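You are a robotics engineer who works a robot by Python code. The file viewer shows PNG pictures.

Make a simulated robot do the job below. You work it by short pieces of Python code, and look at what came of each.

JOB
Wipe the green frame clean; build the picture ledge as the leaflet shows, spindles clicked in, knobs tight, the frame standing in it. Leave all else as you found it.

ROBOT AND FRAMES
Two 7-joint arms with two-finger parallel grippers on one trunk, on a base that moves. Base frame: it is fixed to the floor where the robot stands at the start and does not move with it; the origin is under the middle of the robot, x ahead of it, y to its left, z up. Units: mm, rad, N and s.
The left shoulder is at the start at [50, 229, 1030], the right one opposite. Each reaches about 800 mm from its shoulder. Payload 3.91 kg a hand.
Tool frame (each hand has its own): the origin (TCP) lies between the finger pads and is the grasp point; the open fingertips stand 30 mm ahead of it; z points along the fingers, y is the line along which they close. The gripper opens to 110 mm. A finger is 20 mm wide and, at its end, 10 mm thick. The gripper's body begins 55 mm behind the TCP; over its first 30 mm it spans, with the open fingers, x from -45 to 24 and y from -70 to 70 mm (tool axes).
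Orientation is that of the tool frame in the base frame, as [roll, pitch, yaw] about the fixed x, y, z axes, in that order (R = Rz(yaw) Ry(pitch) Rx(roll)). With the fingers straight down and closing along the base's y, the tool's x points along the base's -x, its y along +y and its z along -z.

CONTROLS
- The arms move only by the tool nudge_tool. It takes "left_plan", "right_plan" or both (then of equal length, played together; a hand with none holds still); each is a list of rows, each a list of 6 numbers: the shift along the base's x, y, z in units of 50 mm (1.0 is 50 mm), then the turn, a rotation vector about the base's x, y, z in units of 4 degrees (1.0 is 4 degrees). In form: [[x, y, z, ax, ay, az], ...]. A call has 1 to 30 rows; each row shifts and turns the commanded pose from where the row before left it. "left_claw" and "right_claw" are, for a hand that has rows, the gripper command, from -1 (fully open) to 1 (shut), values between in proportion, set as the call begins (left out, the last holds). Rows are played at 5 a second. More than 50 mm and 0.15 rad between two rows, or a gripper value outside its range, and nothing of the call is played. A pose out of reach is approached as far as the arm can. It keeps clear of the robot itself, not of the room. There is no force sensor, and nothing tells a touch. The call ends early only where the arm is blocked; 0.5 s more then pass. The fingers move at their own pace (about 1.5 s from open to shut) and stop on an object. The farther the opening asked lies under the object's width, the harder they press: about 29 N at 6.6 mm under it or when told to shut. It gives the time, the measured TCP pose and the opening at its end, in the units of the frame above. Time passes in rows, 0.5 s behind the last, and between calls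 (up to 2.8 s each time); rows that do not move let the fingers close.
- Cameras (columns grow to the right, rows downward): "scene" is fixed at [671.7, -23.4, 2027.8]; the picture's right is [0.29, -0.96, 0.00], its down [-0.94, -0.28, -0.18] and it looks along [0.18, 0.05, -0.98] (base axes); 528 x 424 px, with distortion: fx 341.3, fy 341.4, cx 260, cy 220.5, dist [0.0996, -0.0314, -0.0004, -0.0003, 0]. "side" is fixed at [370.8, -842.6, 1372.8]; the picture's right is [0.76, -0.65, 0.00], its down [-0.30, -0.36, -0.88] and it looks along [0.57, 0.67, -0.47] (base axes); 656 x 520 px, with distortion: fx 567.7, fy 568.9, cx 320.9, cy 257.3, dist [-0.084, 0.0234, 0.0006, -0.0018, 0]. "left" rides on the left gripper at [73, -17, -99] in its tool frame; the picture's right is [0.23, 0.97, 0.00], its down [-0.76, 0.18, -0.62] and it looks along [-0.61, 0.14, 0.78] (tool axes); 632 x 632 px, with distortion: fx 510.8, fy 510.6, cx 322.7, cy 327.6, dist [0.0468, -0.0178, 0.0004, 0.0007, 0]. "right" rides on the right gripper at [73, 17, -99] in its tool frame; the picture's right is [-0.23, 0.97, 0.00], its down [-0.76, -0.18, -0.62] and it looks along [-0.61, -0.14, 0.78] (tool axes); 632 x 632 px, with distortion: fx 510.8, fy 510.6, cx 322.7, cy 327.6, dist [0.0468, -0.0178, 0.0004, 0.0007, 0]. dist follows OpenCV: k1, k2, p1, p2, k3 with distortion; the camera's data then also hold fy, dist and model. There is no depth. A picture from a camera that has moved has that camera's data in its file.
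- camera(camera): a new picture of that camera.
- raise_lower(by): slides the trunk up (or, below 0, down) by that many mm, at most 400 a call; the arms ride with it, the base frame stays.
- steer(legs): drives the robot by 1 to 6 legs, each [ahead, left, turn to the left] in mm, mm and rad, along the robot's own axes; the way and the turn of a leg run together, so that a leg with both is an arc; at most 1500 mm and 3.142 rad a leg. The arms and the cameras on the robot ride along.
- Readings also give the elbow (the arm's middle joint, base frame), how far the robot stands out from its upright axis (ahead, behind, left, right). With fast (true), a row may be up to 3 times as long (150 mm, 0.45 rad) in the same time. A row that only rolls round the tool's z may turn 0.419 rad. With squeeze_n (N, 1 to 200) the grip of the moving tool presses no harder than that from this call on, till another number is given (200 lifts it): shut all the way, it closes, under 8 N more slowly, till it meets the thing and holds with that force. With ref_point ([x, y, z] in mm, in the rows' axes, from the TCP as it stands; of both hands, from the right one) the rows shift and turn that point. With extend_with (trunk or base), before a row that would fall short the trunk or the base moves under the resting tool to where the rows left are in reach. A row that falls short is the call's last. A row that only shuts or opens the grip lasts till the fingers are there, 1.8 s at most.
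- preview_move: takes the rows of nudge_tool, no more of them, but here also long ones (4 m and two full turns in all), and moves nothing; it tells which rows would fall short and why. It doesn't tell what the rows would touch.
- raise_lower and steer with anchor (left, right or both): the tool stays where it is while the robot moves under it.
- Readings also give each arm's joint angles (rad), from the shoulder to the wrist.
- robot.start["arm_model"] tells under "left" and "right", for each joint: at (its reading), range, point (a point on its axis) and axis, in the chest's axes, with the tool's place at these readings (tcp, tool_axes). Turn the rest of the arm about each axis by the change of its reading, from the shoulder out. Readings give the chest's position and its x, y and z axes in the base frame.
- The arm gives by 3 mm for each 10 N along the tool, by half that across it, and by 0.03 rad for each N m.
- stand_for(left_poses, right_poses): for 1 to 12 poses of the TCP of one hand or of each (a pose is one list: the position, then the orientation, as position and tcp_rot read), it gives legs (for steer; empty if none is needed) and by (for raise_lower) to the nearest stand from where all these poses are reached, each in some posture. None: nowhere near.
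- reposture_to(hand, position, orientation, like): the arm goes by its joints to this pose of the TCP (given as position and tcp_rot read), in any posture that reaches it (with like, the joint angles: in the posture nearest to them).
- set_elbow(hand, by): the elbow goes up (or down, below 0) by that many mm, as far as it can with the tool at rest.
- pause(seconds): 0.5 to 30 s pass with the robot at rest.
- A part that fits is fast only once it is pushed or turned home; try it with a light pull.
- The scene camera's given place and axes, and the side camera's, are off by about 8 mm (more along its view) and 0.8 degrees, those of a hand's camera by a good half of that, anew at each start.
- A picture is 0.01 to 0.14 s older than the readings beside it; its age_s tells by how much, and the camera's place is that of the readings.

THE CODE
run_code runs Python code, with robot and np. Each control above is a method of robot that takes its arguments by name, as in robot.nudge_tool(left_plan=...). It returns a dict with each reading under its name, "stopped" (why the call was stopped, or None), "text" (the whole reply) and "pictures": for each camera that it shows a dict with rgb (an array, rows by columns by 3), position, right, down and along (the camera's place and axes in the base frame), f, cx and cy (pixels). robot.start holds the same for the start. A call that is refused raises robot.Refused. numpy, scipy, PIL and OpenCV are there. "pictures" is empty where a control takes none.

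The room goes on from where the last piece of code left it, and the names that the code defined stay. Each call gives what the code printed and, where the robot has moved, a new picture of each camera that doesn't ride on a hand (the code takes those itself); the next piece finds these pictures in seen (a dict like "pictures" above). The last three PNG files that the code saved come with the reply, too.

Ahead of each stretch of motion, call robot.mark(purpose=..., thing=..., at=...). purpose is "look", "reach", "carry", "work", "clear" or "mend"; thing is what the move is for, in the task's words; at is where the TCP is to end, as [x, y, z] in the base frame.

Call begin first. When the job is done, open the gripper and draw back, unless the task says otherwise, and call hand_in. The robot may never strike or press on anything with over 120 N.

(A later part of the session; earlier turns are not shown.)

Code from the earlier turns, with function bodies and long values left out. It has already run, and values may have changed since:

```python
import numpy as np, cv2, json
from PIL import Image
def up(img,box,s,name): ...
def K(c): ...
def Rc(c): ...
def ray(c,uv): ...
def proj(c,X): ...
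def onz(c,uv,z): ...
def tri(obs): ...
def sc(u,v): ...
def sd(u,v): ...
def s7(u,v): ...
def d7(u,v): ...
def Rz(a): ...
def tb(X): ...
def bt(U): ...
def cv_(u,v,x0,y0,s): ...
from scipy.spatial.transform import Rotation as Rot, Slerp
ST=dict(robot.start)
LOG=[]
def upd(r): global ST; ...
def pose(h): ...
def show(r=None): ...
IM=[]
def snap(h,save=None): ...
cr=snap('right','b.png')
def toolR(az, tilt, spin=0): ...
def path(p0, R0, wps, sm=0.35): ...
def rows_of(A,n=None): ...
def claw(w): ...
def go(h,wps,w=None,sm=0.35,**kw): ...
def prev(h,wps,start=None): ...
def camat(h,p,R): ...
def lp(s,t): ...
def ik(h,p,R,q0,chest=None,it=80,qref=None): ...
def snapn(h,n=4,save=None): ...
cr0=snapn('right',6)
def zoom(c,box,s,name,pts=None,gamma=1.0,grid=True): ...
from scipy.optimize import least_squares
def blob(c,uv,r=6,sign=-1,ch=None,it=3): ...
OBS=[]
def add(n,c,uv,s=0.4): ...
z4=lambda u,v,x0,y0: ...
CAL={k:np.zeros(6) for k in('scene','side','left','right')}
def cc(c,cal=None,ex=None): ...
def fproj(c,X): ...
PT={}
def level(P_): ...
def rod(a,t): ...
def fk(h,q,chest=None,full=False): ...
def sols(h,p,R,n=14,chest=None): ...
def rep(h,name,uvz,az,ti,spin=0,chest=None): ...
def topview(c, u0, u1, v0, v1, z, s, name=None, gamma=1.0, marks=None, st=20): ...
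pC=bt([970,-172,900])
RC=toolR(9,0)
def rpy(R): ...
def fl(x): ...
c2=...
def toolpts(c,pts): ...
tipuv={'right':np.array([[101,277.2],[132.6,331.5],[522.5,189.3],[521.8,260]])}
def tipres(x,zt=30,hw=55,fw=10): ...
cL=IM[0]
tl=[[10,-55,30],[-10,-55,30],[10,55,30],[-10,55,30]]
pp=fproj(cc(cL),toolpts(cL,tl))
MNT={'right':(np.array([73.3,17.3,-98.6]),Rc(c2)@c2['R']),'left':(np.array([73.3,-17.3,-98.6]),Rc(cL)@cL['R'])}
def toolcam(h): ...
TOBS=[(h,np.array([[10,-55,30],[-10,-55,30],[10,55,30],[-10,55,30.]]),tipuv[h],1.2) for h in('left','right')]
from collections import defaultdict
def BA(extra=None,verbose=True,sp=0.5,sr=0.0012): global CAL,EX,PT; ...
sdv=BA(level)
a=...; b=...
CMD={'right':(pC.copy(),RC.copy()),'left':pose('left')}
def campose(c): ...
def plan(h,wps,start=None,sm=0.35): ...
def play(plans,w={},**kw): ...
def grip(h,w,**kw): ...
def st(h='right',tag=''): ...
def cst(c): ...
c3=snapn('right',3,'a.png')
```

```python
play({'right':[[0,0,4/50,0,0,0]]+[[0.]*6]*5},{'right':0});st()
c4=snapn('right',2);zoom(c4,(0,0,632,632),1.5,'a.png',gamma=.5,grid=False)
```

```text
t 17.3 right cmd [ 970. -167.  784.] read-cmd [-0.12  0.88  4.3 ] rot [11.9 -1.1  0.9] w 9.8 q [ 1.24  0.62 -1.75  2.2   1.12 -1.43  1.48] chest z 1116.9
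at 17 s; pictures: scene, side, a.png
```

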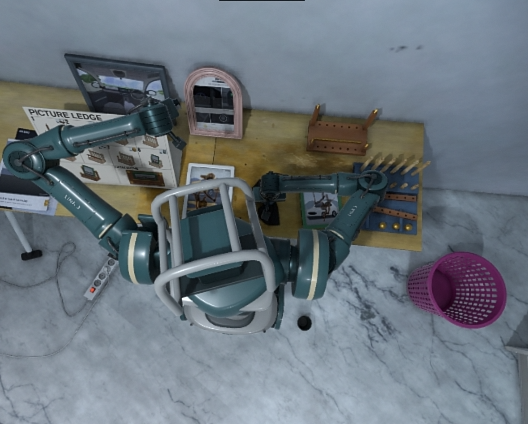

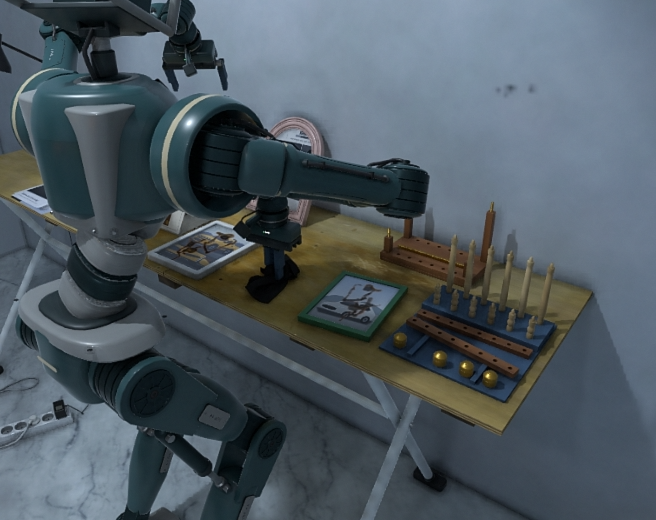

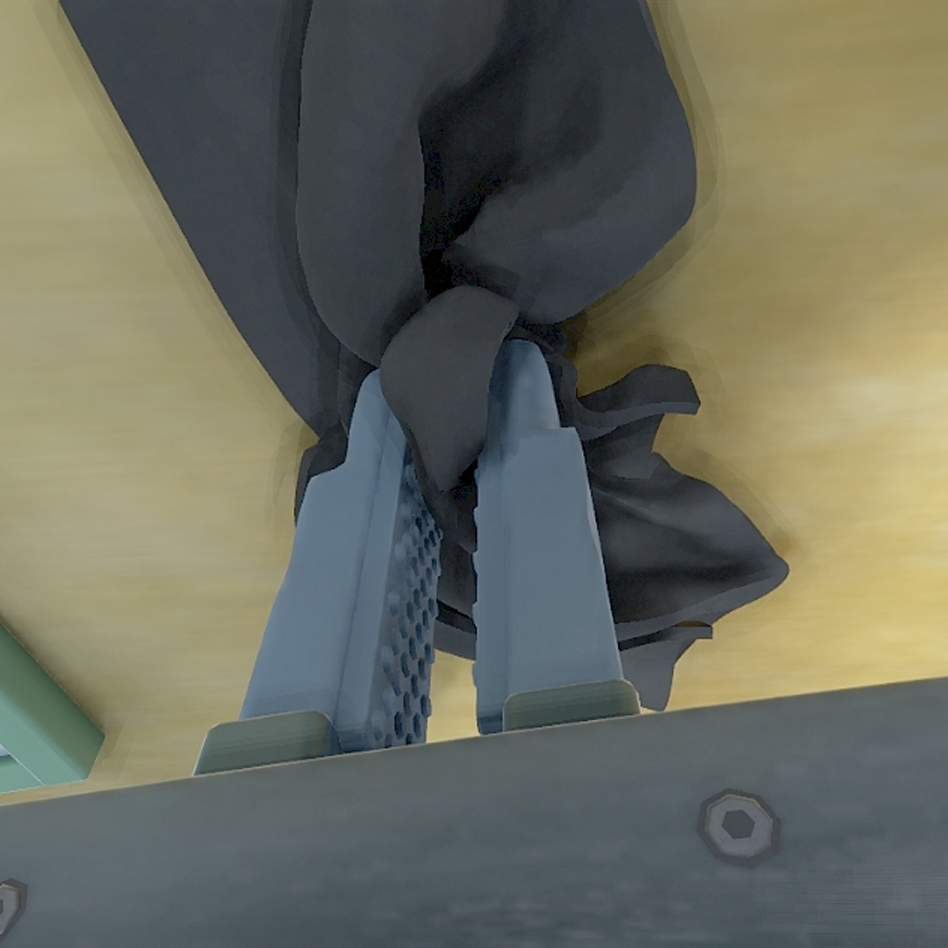

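```python
G=np.array([tb(PT[n]) for n in('gFL','gFR','gBR','gBL')]);FC=G.mean(0)
fa=(G[2]+G[3]-G[0]-G[1]);fa[2]=0;fa/=np.linalg.norm(fa);fb=np.array([-fa[1],fa[0],0]);faz=np.degrees(np.arctan2(fa[1],fa[0]));print(FC,faz)
def FP(a,b,z): x=FC+a*fa+b*fb;x[2]=z;return bt(x)
RH=toolR(faz-90,57,180)
def holdp(z): return FP(0,69.5,z)-RH@np.array([-10,0,30.])
wl=[(bt([1020,-60,960]),Slerp([0,1],Rot.from_matrix([CMD['left'][1],RH]))(.62).as_matrix(),220),(holdp(800)+bt([0,25,0]),RH,200),(holdp(778),RH,80)]
wr=[(bt([970,-172,875]),None,150),(FP(-55,10,875),None,170)]
A=plan('left',wl);B=plan('right',wr)
rl=rows_of(A);rr=rows_of(B);print(len(rl),len(rr));rr+= [[0.]*6]*(len(rl)-len(rr))
print(robot.preview_move(left_plan=rl,right_plan=rr)['text'])
q=ST['left_joint angles']
for x in A[::40]:
    q,e,a_=ik('left',x[:3],Rot.from_quat(x[3:]).as_matrix(),q);pts=fk('left',q,None,True)[2];print(tb(x[:3]).round(),q,round(e,1),'elb',tb(pts[3]).round(),'wr',tb(pts[5]).round())
```

```text
[ 989.26 -364.76  759.16] 9.17931915254021
19 11
every row is in reach
[1098.  170. 1126.] [ 2.19  0.89 -1.68  2.14  1.48 -1.83  1.76] 0.0 elb [ 898.  384. 1238.] wr [1006.  106. 1279.]
[1088.  140. 1104.] [ 2.14  0.84 -1.66  2.14  1.57 -1.78  1.93] 0.0 elb [ 913.  373. 1235.] wr [1008.   90. 1269.]
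[1070.   88. 1067.] [ 2.05  0.77 -1.63  2.15  1.67 -1.66  2.21] 0.0 elb [ 935.  358. 1224.] wr [1011.   68. 1246.]
[1053.   37. 1030.] [ 1.94  0.72 -1.62  2.17  1.7  -1.48  2.46] 0.0 elb [ 955.  345. 1205.] wr [1011.   50. 1215.]
[1035.  -15.  993.] [ 1.82  0.67 -1.62  2.2   1.64 -1.27  2.69] 0.0 elb [ 973.  333. 1178.] wr [1006.   34. 1174.]
[1018.  -69.  954.] [ 1.68  0.6  -1.65  2.22  1.48 -1.05  2.95] 0.0 elb [ 990.  315. 1143.] wr [ 998.   15. 1123.]
[1003. -132.  909.] [ 0.92  0.4  -1.15  2.18  1.03 -1.35  2.98] 0.0 elb [962. 259. 945.] wr [ 985.  -18. 1060.]
[ 988. -196.  864.] [ 0.61  0.24 -1.12  2.07  0.76 -1.2   2.98] 0.0 elb [906. 212. 871.] wr [968. -56. 992.]
[ 976. -252.  823.] [ 0.41  0.12 -1.13  1.9   0.6  -0.97  2.96] 0.0 elb [856. 174. 836.] wr [951. -96. 929.]
[ 975. -275.  804.] [ 0.39  0.06 -1.15  1.8   0.57 -0.9   2.95] 0.0 elb [851. 156. 833.] wr [ 950. -118.  908.]
at 17 s; pictures: scene, side
```

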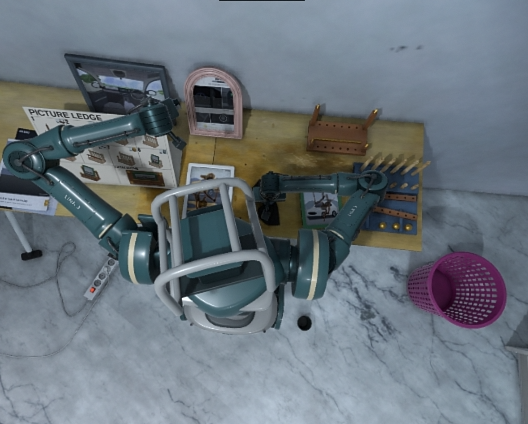

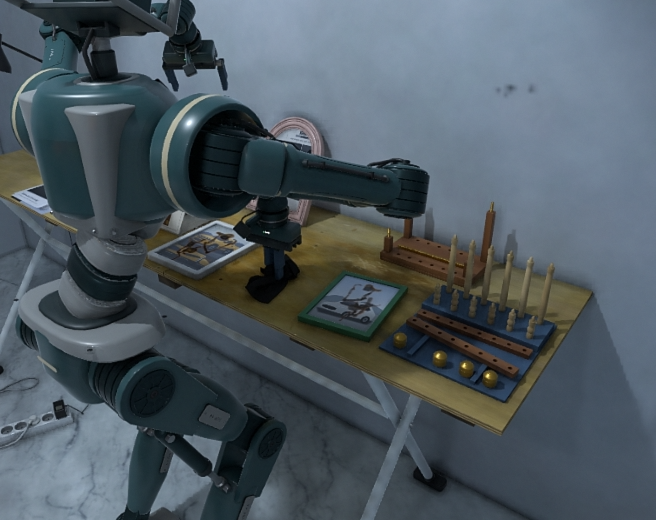

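```python
RH=toolR(faz-90,53,0)
def holdp(z): return FP(0,71,z)-RH@np.array([10,0,30.])
wl=[(bt([1020,-60,960]),Slerp([0,1],Rot.from_matrix([CMD['left'][1],RH]))(.65).as_matrix(),220),(holdp(815)+bt([0,25,0]),RH,200),(holdp(780),RH,80)]
A=plan('left',wl);B=plan('right',wr)
rl=rows_of(A);rr=rows_of(B);print(len(rl),len(rr));rr+= [[0.]*6]*(len(rl)-len(rr))
print(robot.preview_move(left_plan=rl,right_plan=rr)['text'])
q=ST['left_joint angles']
for x in list(A[::40])+[A[-1]]:
    R=Rot.from_quat(x[3:]).as_matrix()
    q,e,a_=ik('left',x[:3],R,q);pts=fk('left',q,None,True)[2];print(tb(x[:3]).round(),q,round(e,1),'elb',tb(pts[3]).round(),'wr',tb(pts[5]).round(),'cam',tb(x[:3]+R@[103,-17,-113]).round())
# hand-to-hand test at the leftmost stroke
l2=rl+rows_of(path(holdp(780),RH,[(holdp(759),None,100)]))
for b in(36,45,60):
    r2=rows_of(plan('right',[(bt([970,-172,875]),None,240),(FP(-55,10,875),None,240),(FP(-55,b,800),None,240)]));r2+=[[0.]*6]*(len(l2)-len(r2))
    r2+=rows_of(path(FP(-55,b,800),CMD['right'][1],[(FP(60,b,800),None,120)]));l3=l2+[[0.]*6]*(len(r2)-len(l2))
    print(b,len(r2),robot.preview_move(left_plan=l3,right_plan=r2)['text'])
```

```text
21 11
left hand would fall short: row 8, 9, 10 (row 8: joint 4 at its end (1 is at the shoulder); short by 20.0 mm and 0.087 rad; the last pose is in reach with the trunk moved by -250.0 mm; with extend_with the robot looks for a place from which the rows are in reach)
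[1098.  170. 1126.] [ 2.19  0.89 -1.68  2.14  1.48 -1.83  1.76] 0.0 elb [ 898.  384. 1238.] wr [1006.  106. 1279.] cam [ 985.   70. 1156.]
[1089.  143. 1107.] [ 2.16  0.89 -1.67  2.24  1.44 -1.74  1.74] 0.0 elb [ 902.  384. 1232.] wr [ 985.   96. 1258.] cam [ 962.   62. 1135.]
[1073.   97. 1073.] [ 2.09  0.87 -1.67  2.38  1.34 -1.58  1.72] 0.0 elb [ 914.  379. 1222.] wr [ 955.   81. 1221.] cam [ 928.   52. 1097.]
[1058.   51. 1040.] [ 2.    0.82 -1.7   2.48  1.17 -1.43  1.69] 0.1 elb [ 931.  369. 1209.] wr [ 933.   70. 1183.] cam [ 905.   45. 1058.]
[1042.    5. 1007.] [ 1.95  0.73 -1.8   2.49  1.   -1.24  1.63] 9.2 elb [ 953.  348. 1204.] wr [ 931.   54. 1147.] cam [ 893.   39. 1019.]
[1027.  -40.  974.] [ 1.85  0.65 -1.88  2.49  0.76 -1.08  1.57] 7.8 elb [ 976.  327. 1182.] wr [ 926.   41. 1106.] cam [890.  31. 979.]
[1011.  -98.  936.] [ 1.72  0.51 -1.94  2.43  0.53 -0.97  1.52] 0.0 elb [1003.  290. 1150.] wr [ 922.   14. 1061.] cam [897.   5. 934.]
[ 996. -164.  895.] [ 1.6   0.32 -1.99  2.26  0.39 -0.81  1.44] 0.0 elb [1025.  235. 1118.] wr [ 932.  -31. 1015.] cam [910. -37. 887.]
[ 980. -230.  854.] [ 1.52  0.13 -2.04  2.02  0.31 -0.59  1.33] 0.0 elb [1034.  177. 1092.] wr [946. -83. 970.] cam [927. -86. 842.]
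[ 975. -264.  824.] [ 1.45  0.02 -2.07  1.87  0.28 -0.5   1.29] 0.0 elb [1032.  143. 1069.] wr [ 951. -115.  938.] cam [ 934. -117.  809.]
[ 975. -277.  806.] [ 1.4  -0.02 -2.08  1.79  0.25 -0.49  1.29] 0.0 elb [1028.  131. 1054.] wr [ 951. -127.  921.] cam [ 934. -129.  792.]
[ 975. -277.  806.] [ 1.4  -0.02 -2.08  1.79  0.25 -0.49  1.29] 0.0 elb [1028.  131. 1054.] wr [ 951. -127.  920.] cam [ 934. -129.  792.]
Traceback (most recent call last):
  File "code25", line 17, in <module>
    print(b,len(r2),robot.preview_move(left_plan=l3,right_plan=r2)['text'])
                    ~~~~~~~~~~~~~~~~~~^^^^^^^^^^^^^^^^^^^^^^^^^^^^
Refused: the rows must be a list of 1 to 30 entries
at 17 s; pictures: scene, side
```

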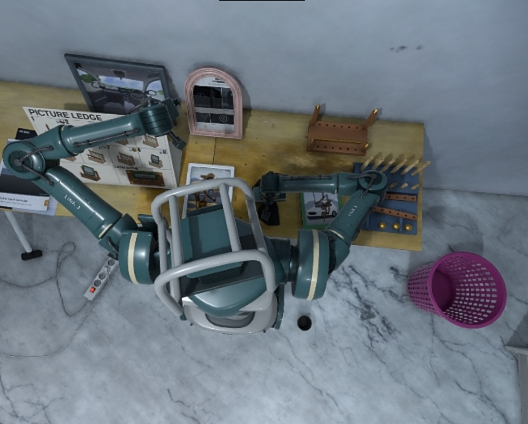

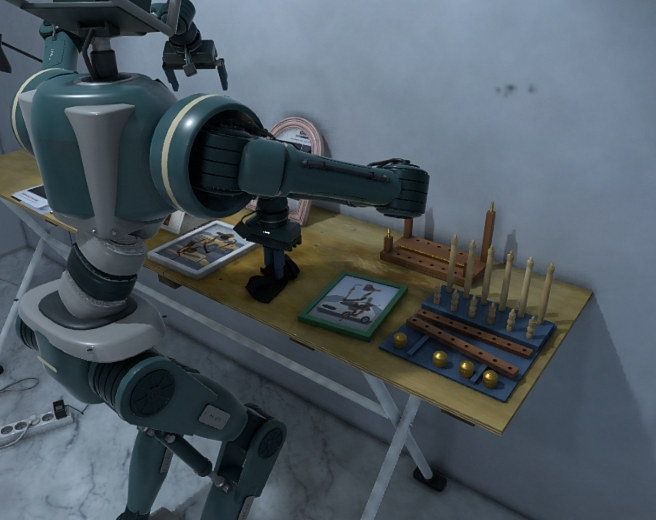

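```python
wl=[(bt([1075,-70,985]),Slerp([0,1],Rot.from_matrix([CMD['left'][1],RH]))(.6).as_matrix(),220),(holdp(815)+bt([5,20,0]),RH,200),(holdp(780),RH,80)]
A=plan('left',wl);B=plan('right',wr)
rl=rows_of(A);rr=rows_of(B);print(len(rl),len(rr));rr+= [[0.]*6]*(len(rl)-len(rr))
txt=robot.preview_move(left_plan=rl,right_plan=rr)['text'];print(txt)
if txt.startswith('every'):
    robot.mark(purpose='carry',thing='cloth',at=fl(wr[-1][0]))
    play({'left':rl,'right':rr},{'left':80});st('left');st()
    c5=snapn('left',4);cst(c5);c6=snapn('right',4);cst(c6)
    Image.fromarray(np.hstack([zoom(c5,(0,0,632,632),1.2,None,gamma=.7,grid=False),zoom(c6,(0,0,632,632),1.2,None,gamma=.7,grid=False)])).save('a.png')
```

```text
20 11
every row is in reach
 t 21.8 left cmd [ 975.07 -276.96  806.04] read-cmd [ 0.25  0.23 -1.04] rot [-0.1  1.  -2.9] w 80.1 q [ 1.32  0.01 -2.02  1.78  0.32 -0.5   1.14] chest z 1118.7
 t 21.8 right cmd [ 933.37 -363.66  875.  ] read-cmd [ 1.74  0.91 -0.3 ] rot [ 2.5  7.5 -4.1] w 9.2 q [ 1.36  1.49 -1.61  2.51  1.36 -1.44  0.88] chest z 1118.7
   view 10 cam-cmd [-1.69 -0.33 -0.91] rot [ 0.6  0.  -0.7]
   view 11 cam-cmd [ 2.02 -0.14 -0.14] rot [-0.8  7.2  0. ]
at 22 s; pictures: scene, side, a.png
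```

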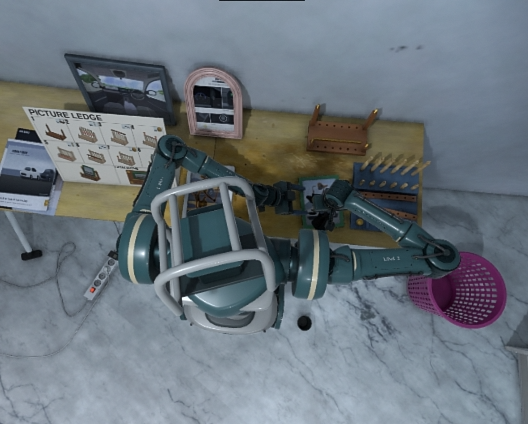

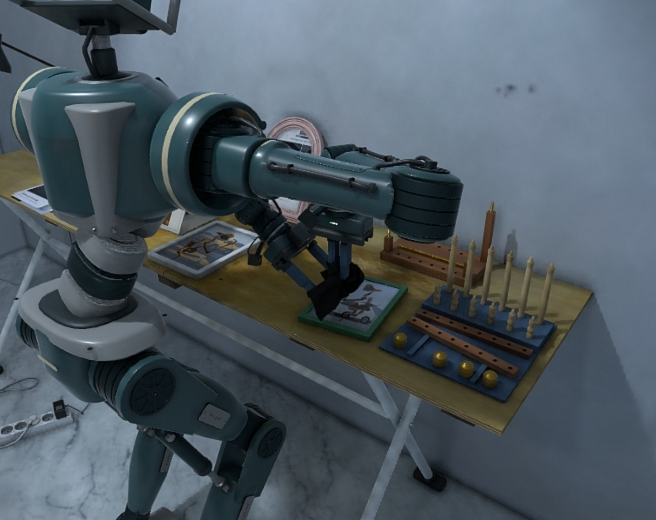

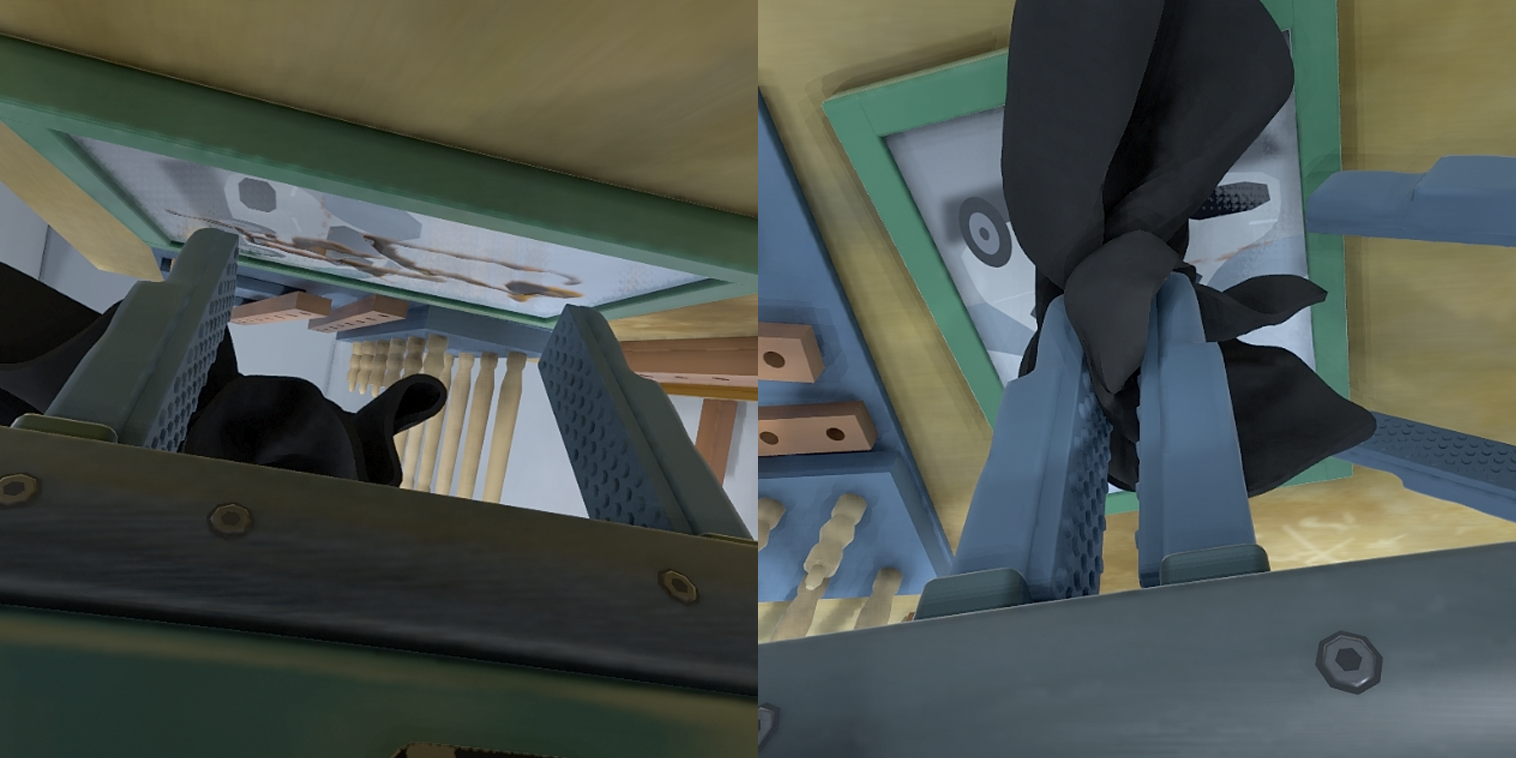

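```python
pp=fproj(cc(c5),np.array([PT[n] for n in('gFL','gFR','gBR','gBL')]));print(pp)
a=zoom(c5,(10,80,130,150),10,None,pp,.7);b=zoom(c5,(512,200,632,270),10,None,pp,.7)
Image.fromarray(np.vstack([a,b])).save('a.png')
pp=fproj(cc(c6),np.array([PT[n] for n in('gFL','gFR','gBR','gBL')]));print(pp)
a=zoom(c6,(50,70,130,140),8,None,pp,.7);b=zoom(c6,(410,0,490,70),8,None,pp,.7)
Image.fromarray(np.hstack([a,b])).save('b.png')
```

```text
[[ 45.37  93.04]
 [144.84 194.27]
 [459.78 259.21]
 [618.25 221.97]]
[[442.23  20.46]
 [102.62 110.06]
 [248.8  418.49]
 [469.63 382.61]]
at 22 s; pictures: a.png, b.png
```

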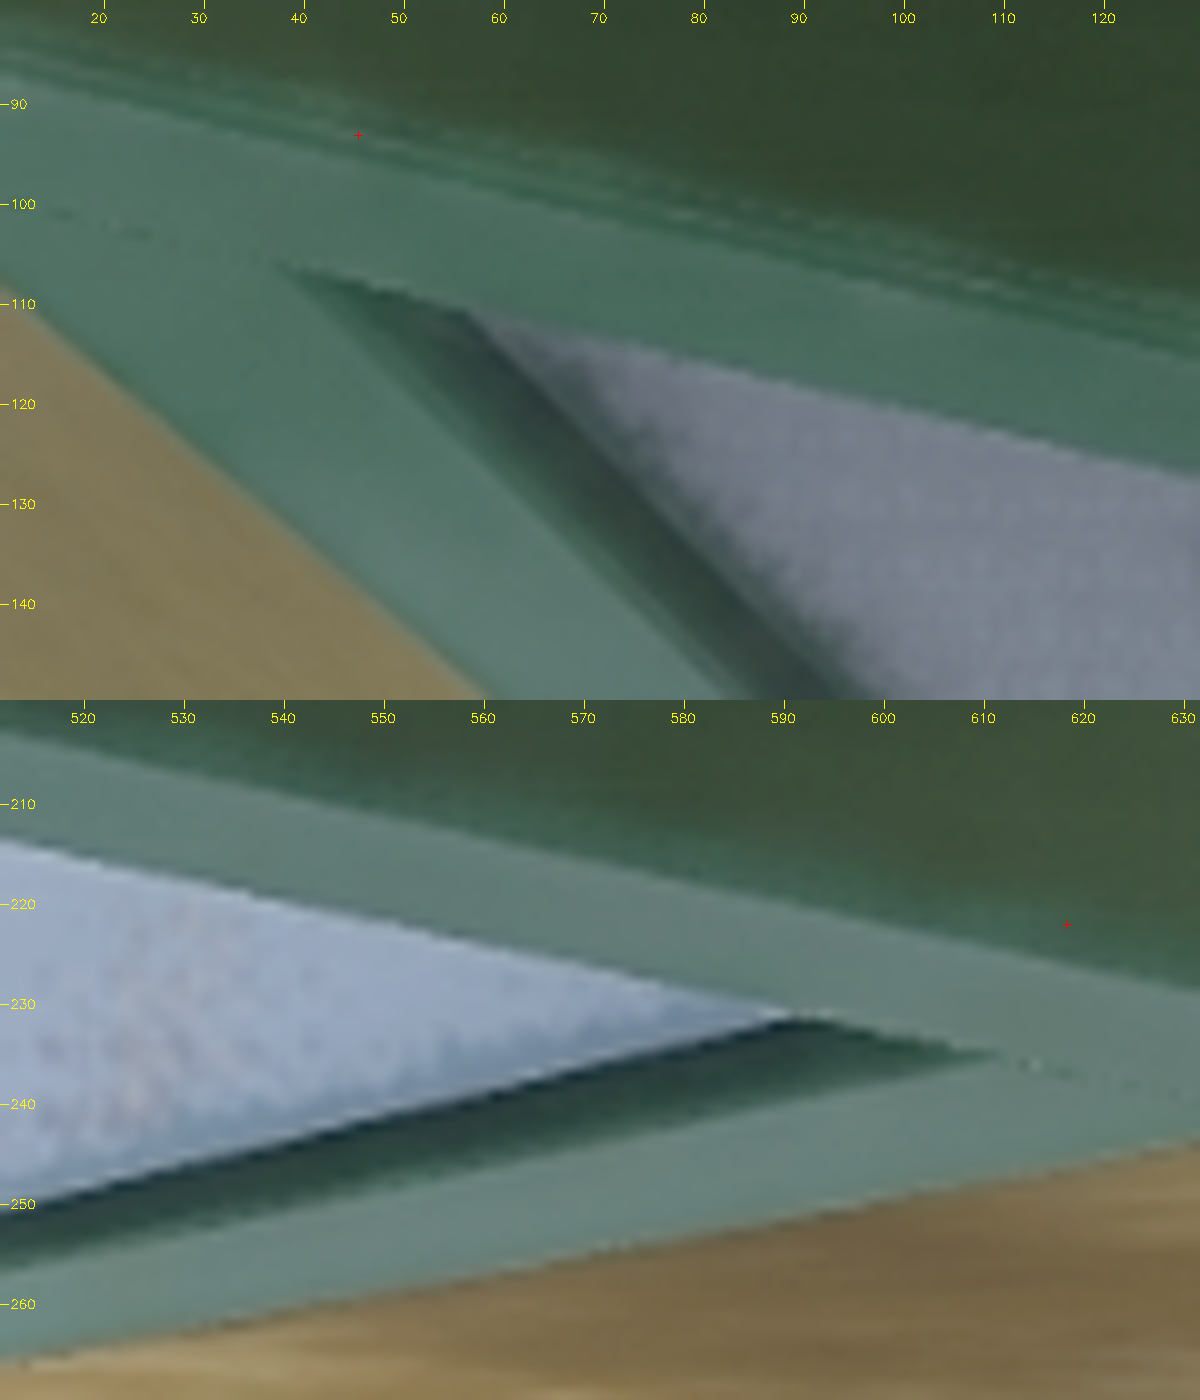

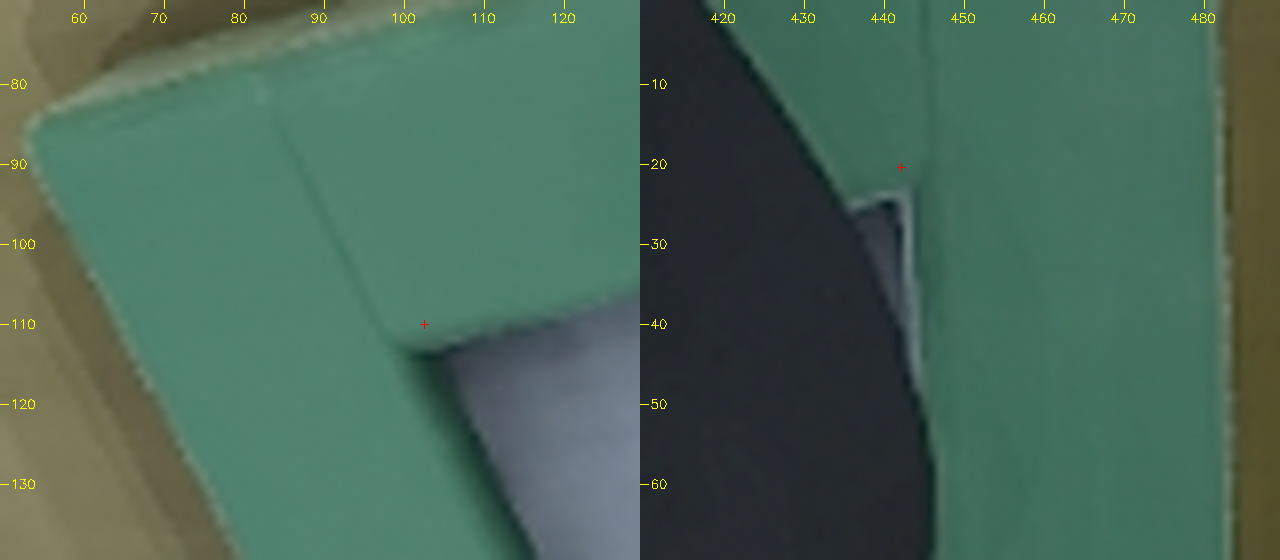

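```python
robot.mark(purpose='work',thing='green frame (steady it and wipe the glass)',at=fl(FP(-66,34,796)))
rl=rows_of(plan('left',[(holdp(760.5),None,40)]));rr=rows_of(plan('right',[(FP(-64,28,825),None,110),(FP(-66,34,797),None,50)]))
play({'left':rl,'right':rr});st('left');st()
c7=snapn('left',3);cst(c7);c8=snapn('right',3);cst(c8)
Image.fromarray(np.hstack([zoom(c7,(0,0,632,632),1.2,None,gamma=.6,grid=False),zoom(c8,(0,0,632,632),1.2,None,gamma=.6,grid=False)])).save('a.png')
for b in(34,44,54):
    rr=rows_of(plan('right',[(FP(-66,b,797),None,100),(FP(74,b,797),None,120)]))
    print(b,robot.preview_move(right_plan=rr)['text'])
```

```text
t 23.6 left cmd [ 975.07 -276.96  786.54] read-cmd [-2.06  0.4   2.26] rot [-9.8 -1.9 -4.1] w 80.1 q [ 1.27  0.01 -2.02  1.75  0.27 -0.49  1.12] chest z 1118.4
 t 23.6 right cmd [ 918.68 -341.72  797.  ] read-cmd [1.5  0.55 4.2 ] rot [-1.7  0.7 -2.1] w 9.2 q [ 1.16  1.36 -1.75  2.47  1.04 -1.29  1.04] chest z 1118.4
   view 12 cam-cmd [-2.36  0.31  2.94] rot [-8.  -3.5 -2.5]
   view 13 cam-cmd [0.81 0.11 4.62] rot [-5.6 -1.1 -1.5]
34 every row is in reach
44 every row is in reach
54 every row is in reach
at 24 s; pictures: scene, side, a.png
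```

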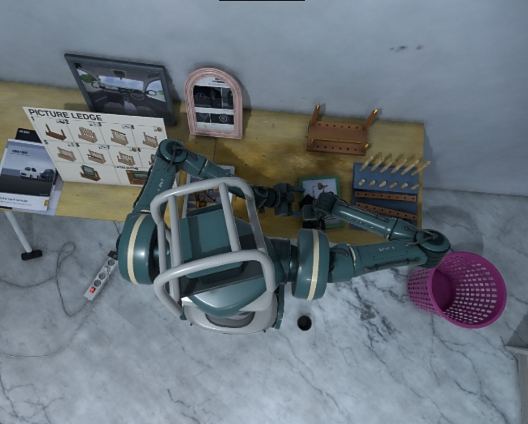

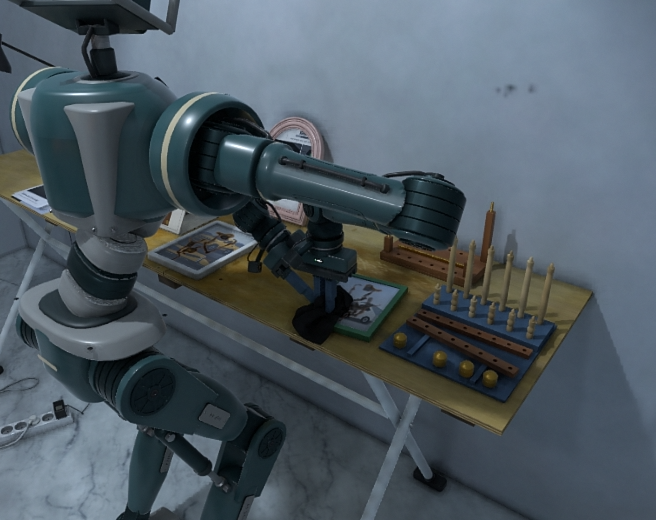

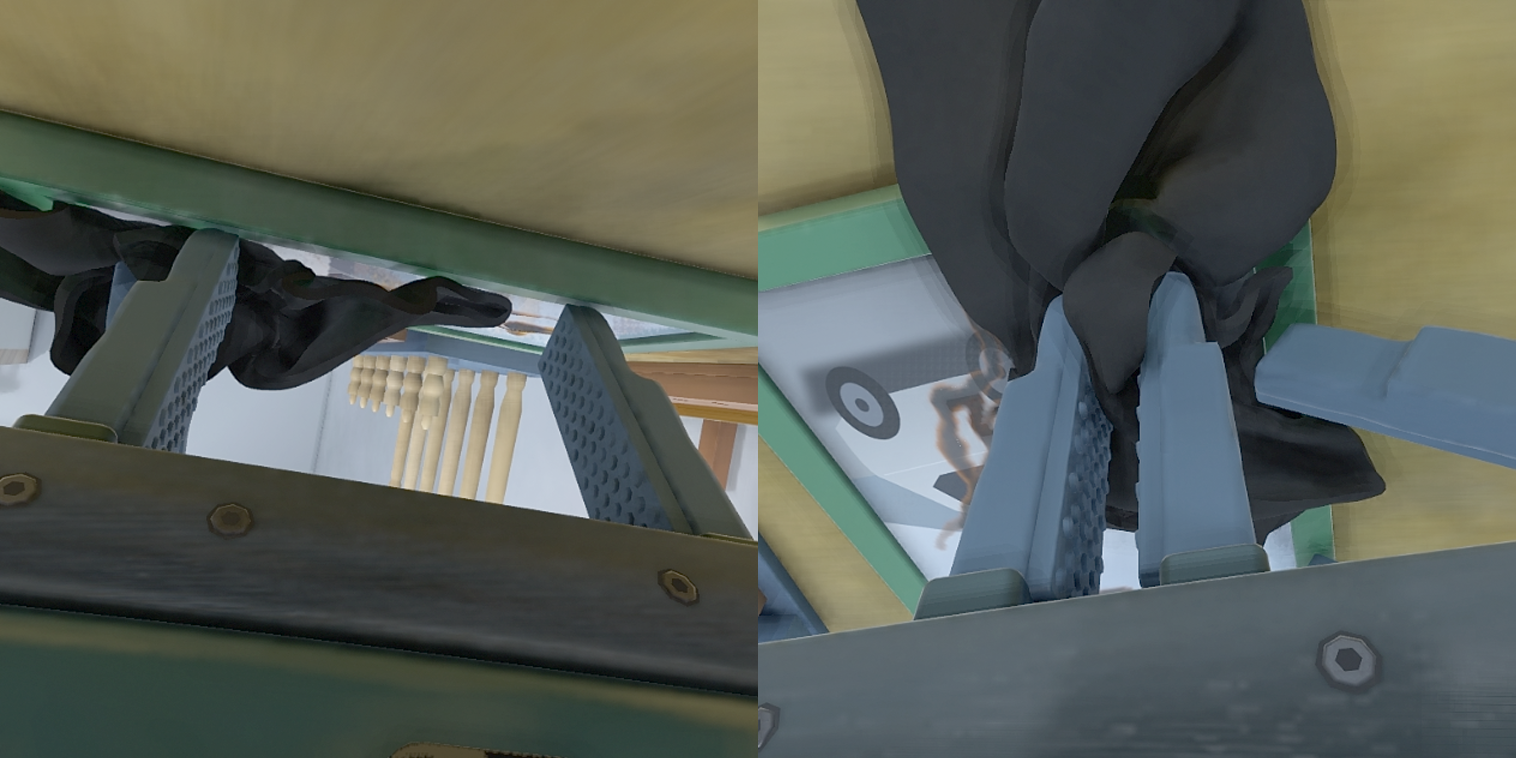

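```python
z=797.5;v=110
w=[(FP(70,35,z),None,v),(FP(72,20,z),None,v),(FP(-72,20,z),None,v),(FP(-74,5,z),None,v),(FP(72,5,z),None,v)]
go('right',w,sm=.25);st();st('left')
c9=snapn('left',3);c10=snapn('right',3)
Image.fromarray(np.hstack([zoom(c9,(0,0,632,632),1.2,None,gamma=.6,grid=False),zoom(c10,(0,0,632,632),1.2,None,gamma=.6,grid=False)])).save('a.png')
zoom(seen['side'],(270,240,430,360),7,'b.png',gamma=.8,grid=False)
```

```text
t 28.5 right cmd [1059.54 -348.34  797.5 ] read-cmd [-0.88  1.21  3.5 ] rot [ 1.4  1.2 -2.1] w 9.2 q [ 1.3   1.1  -1.69  2.    1.31 -1.3   0.78] chest z 1121.5
 t 28.5 left cmd [ 975.07 -276.96  786.54] read-cmd [-2.14  0.52  2.26] rot [-9.8 -1.9 -4.1] w 80.1 q [ 1.26  0.01 -2.02  1.75  0.27 -0.49  1.12] chest z 1121.5
at 29 s; pictures: scene, side, a.png, b.png
```

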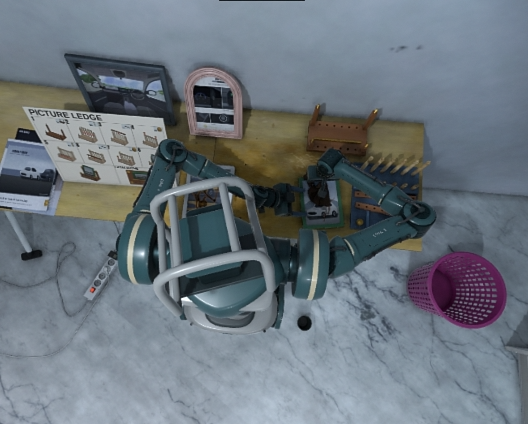

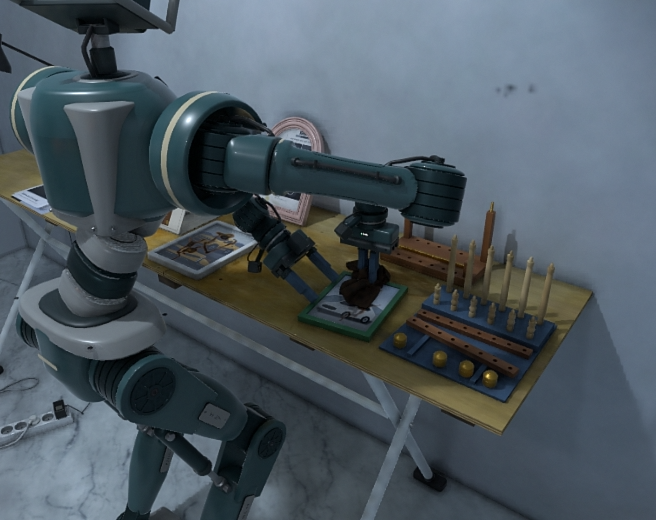

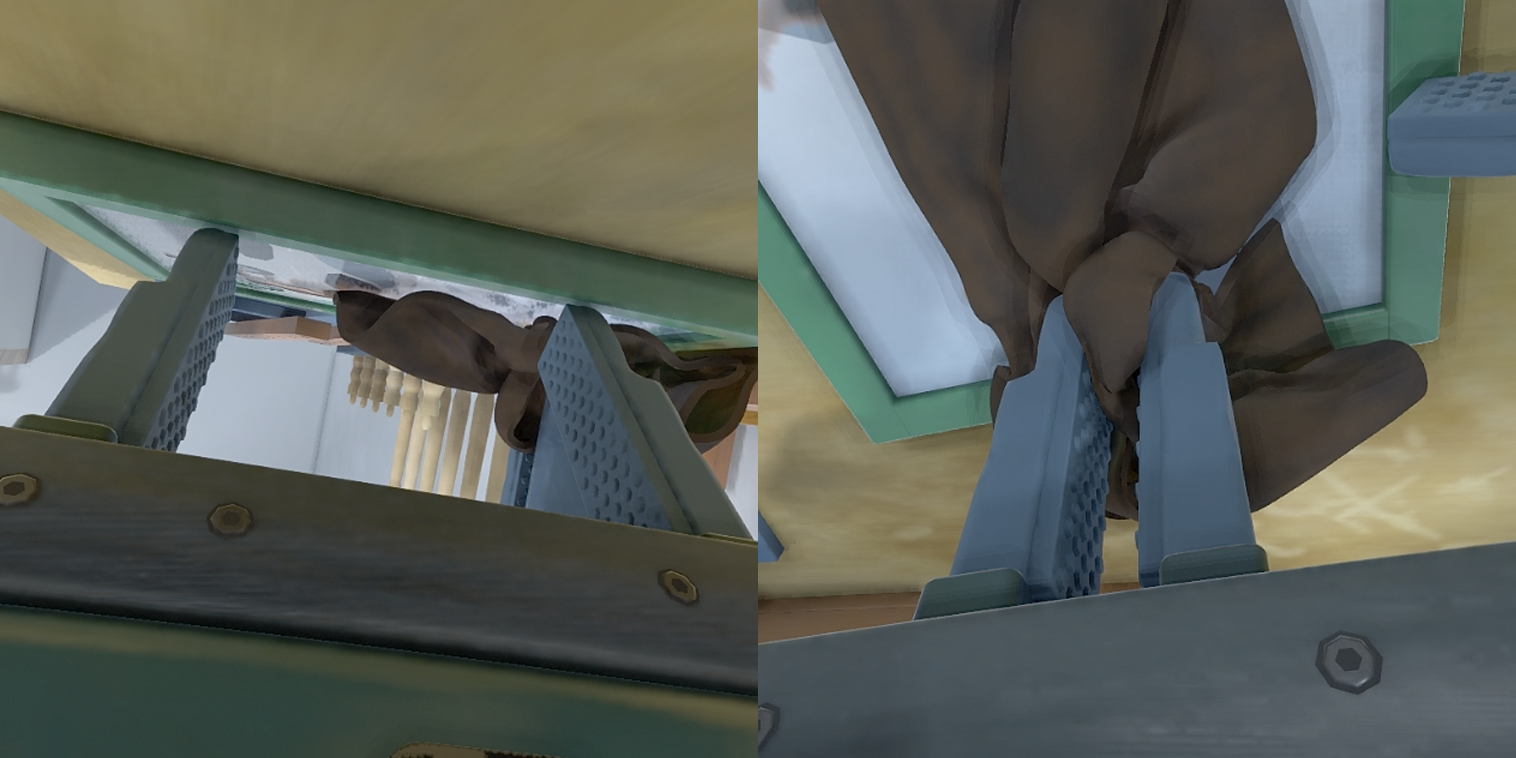

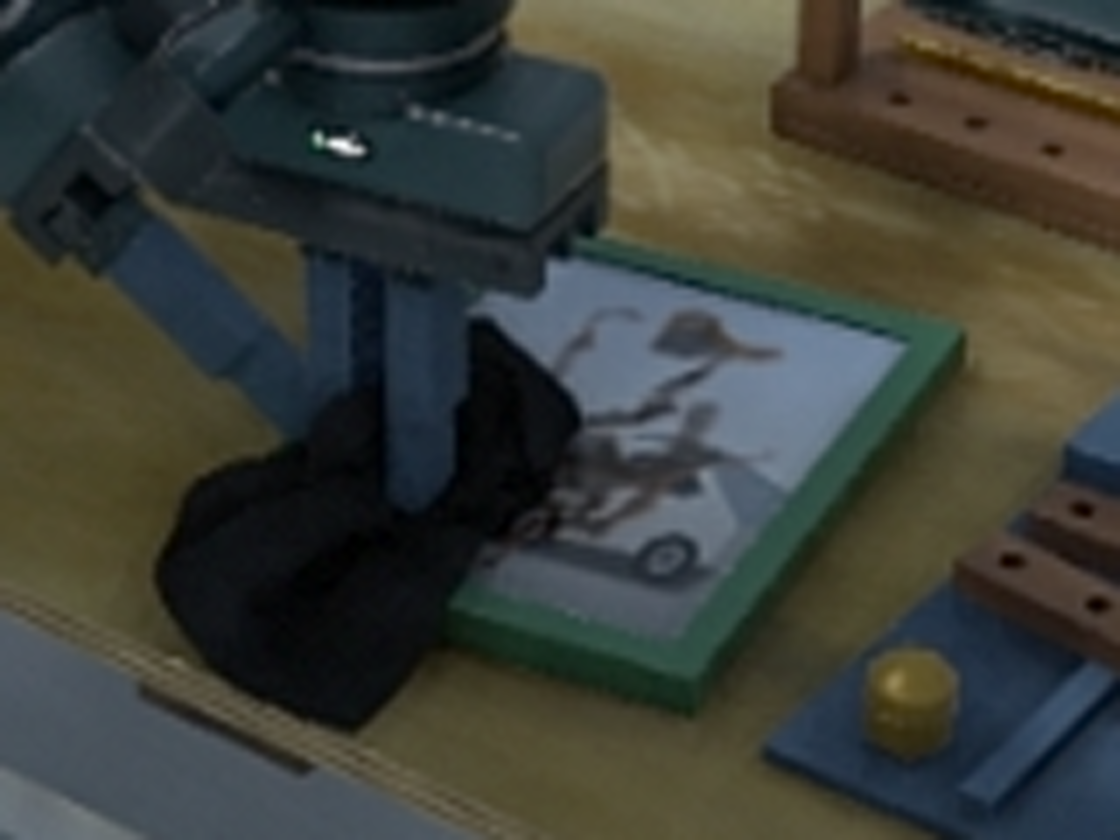

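```python
w=[(FP(72,-10,z),None,v),(FP(-73,-10,z),None,v),(FP(-73,-25,z),None,v),(FP(72,-25,z),None,v),(FP(72,-41,z),None,v),(FP(-70,-41,z),None,v)]
go('right',w,sm=.25);st();st('left')
go('right',[(FP(-70,-41,830),None,120),(FP(-30,-20,900),None,160)]);st()
c9=snapn('left',4);c10=snapn('right',4);D3=snapn('side',8);S3=snapn('scene',8)
Image.fromarray(np.hstack([zoom(c9,(0,0,632,632),1.2,None,gamma=.6,grid=False),zoom(c10,(0,0,632,632),1.2,None,gamma=.6,grid=False)])).save('a.png')
zoom(D3,(270,240,430,360),7,'b.png',gamma=.8,grid=False)
```

```text
t 33.8 right cmd [ 926.69 -416.4   797.5 ] read-cmd [ 2.69 -0.01  3.  ] rot [ 3.3 -4.5 -4.1] w 9.2 q [ 1.14  1.59 -1.7   2.36  1.15 -1.17  0.7 ] chest z 1123.4
 t 33.8 left cmd [ 975.07 -276.96  786.54] read-cmd [-1.83  0.55  2.26] rot [-9.8 -1.9 -4.1] w 80.1 q [ 1.26  0.01 -2.03  1.74  0.27 -0.48  1.12] chest z 1123.4
 t 35.8 right cmd [ 962.83 -389.29  900.  ] read-cmd [1.88 1.39 0.4 ] rot [ 3.  -2.6 -1.1] w 9.1 q [ 1.33  1.51 -1.44  2.4   1.48 -1.5   0.74] chest z 1118.6
at 37 s; pictures: scene, side, a.png, b.png
```

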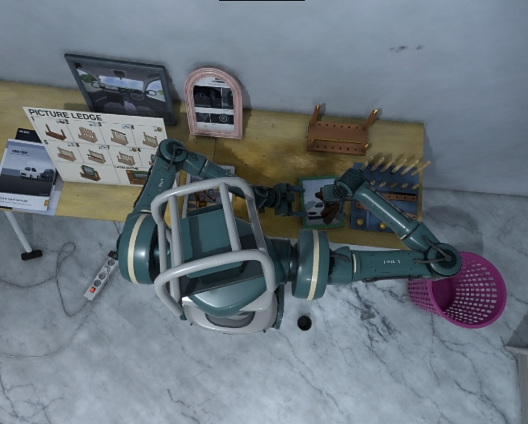

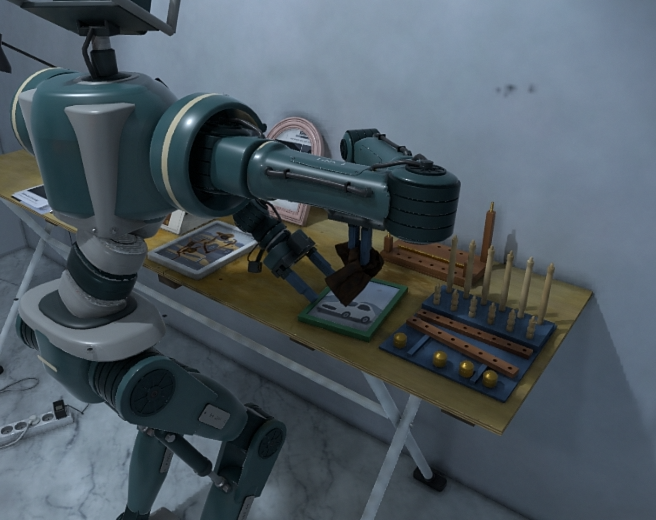

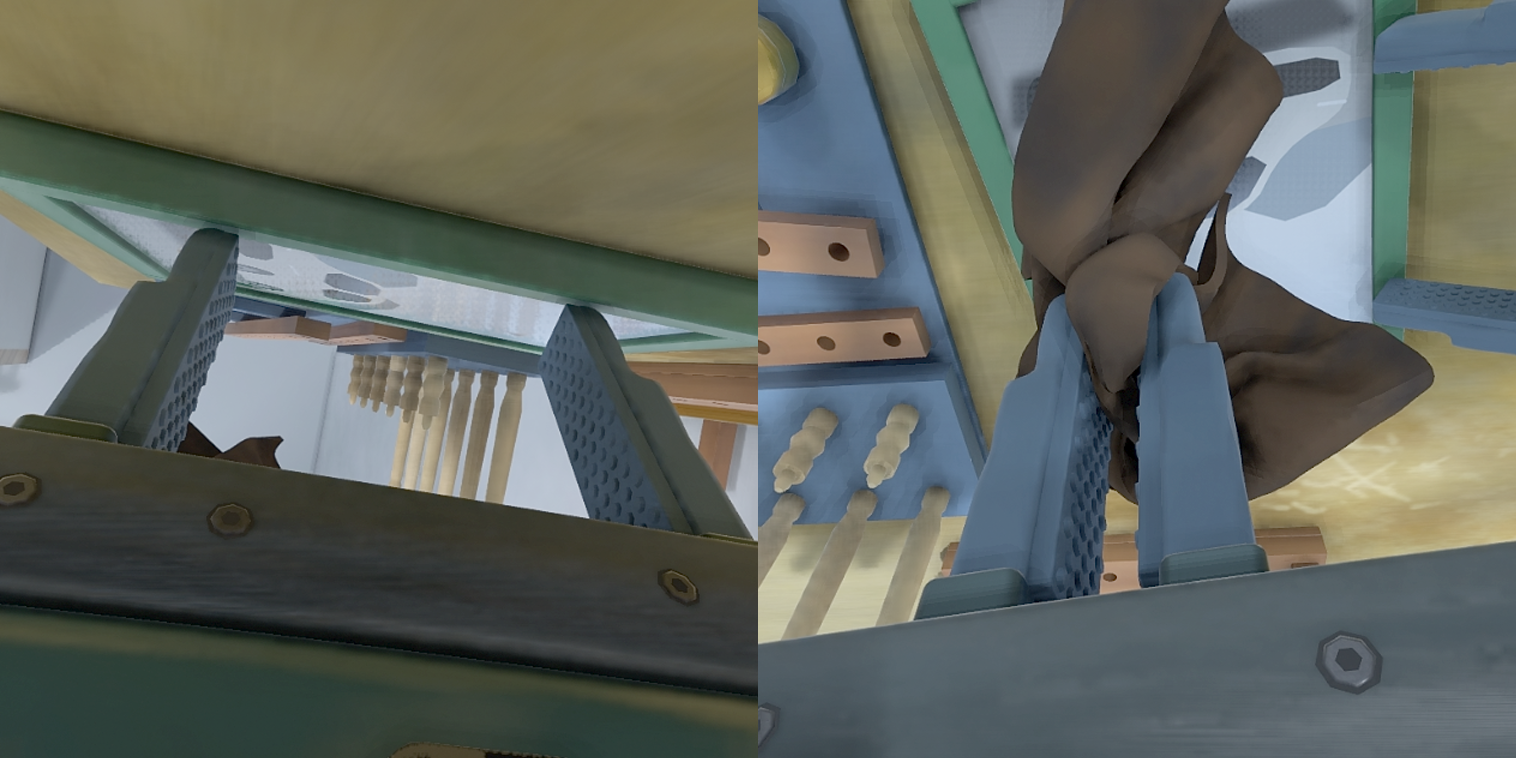

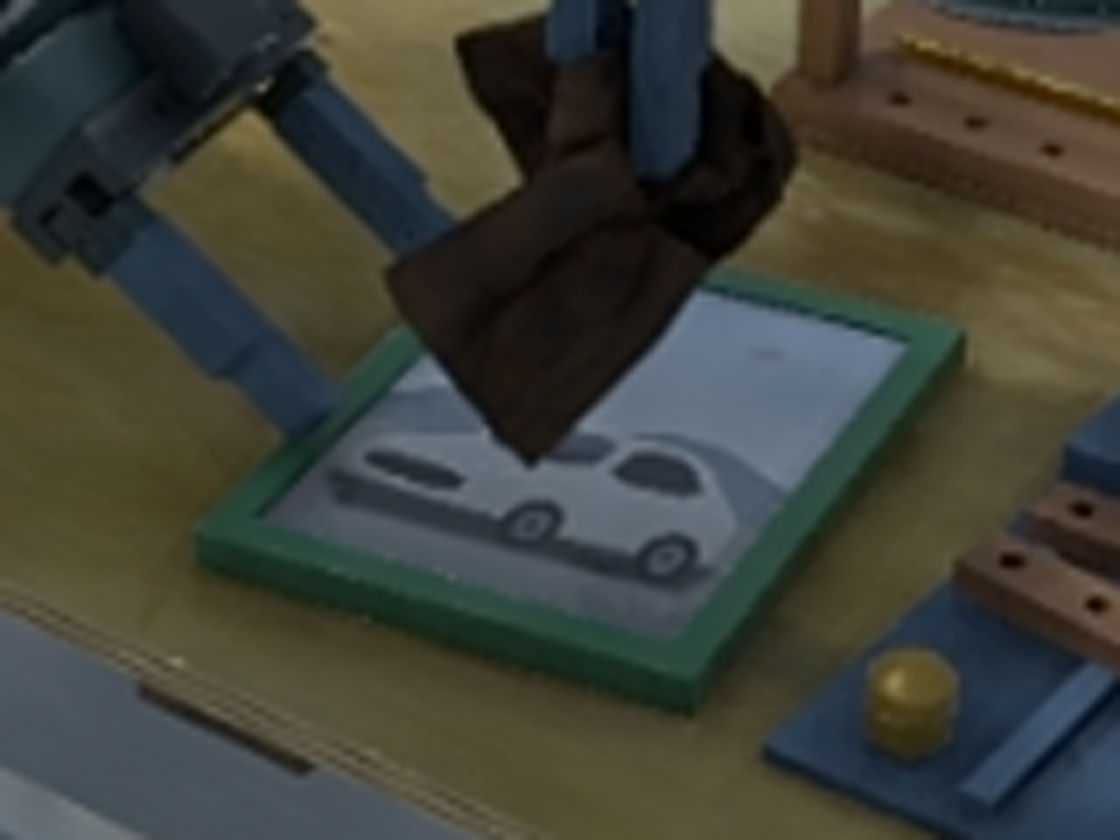

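```python
a=topview(D3,870,1110,-470,-260,761,3.6,None,.8);b=topview(c10,870,1110,-470,-260,761,3.6,None,.8)
Image.fromarray(np.hstack([a,b])).save('a.png')
def stretch(im,lo,hi): return np.clip((im.astype(float)-lo)*255/(hi-lo),0,255).astype(np.uint8)
a=topview(D3,870,1110,-470,-260,761,3.6,None,1);b=topview(c9,870,1110,-470,-260,761,3.6,None,1)
Image.fromarray(np.hstack([stretch(a,50,140),stretch(b,80,230)])).save('b.png')
X=tb(onz(cc(D3),cv_(765,353,270,240,7),759));print(X,(X-FC)@fa,(X-FC)@fb)
```

```text
[1051.9 -382.5  759. ] 59.0079097994503 -27.504519189658154
at 37 s; pictures: a.png, b.png
```

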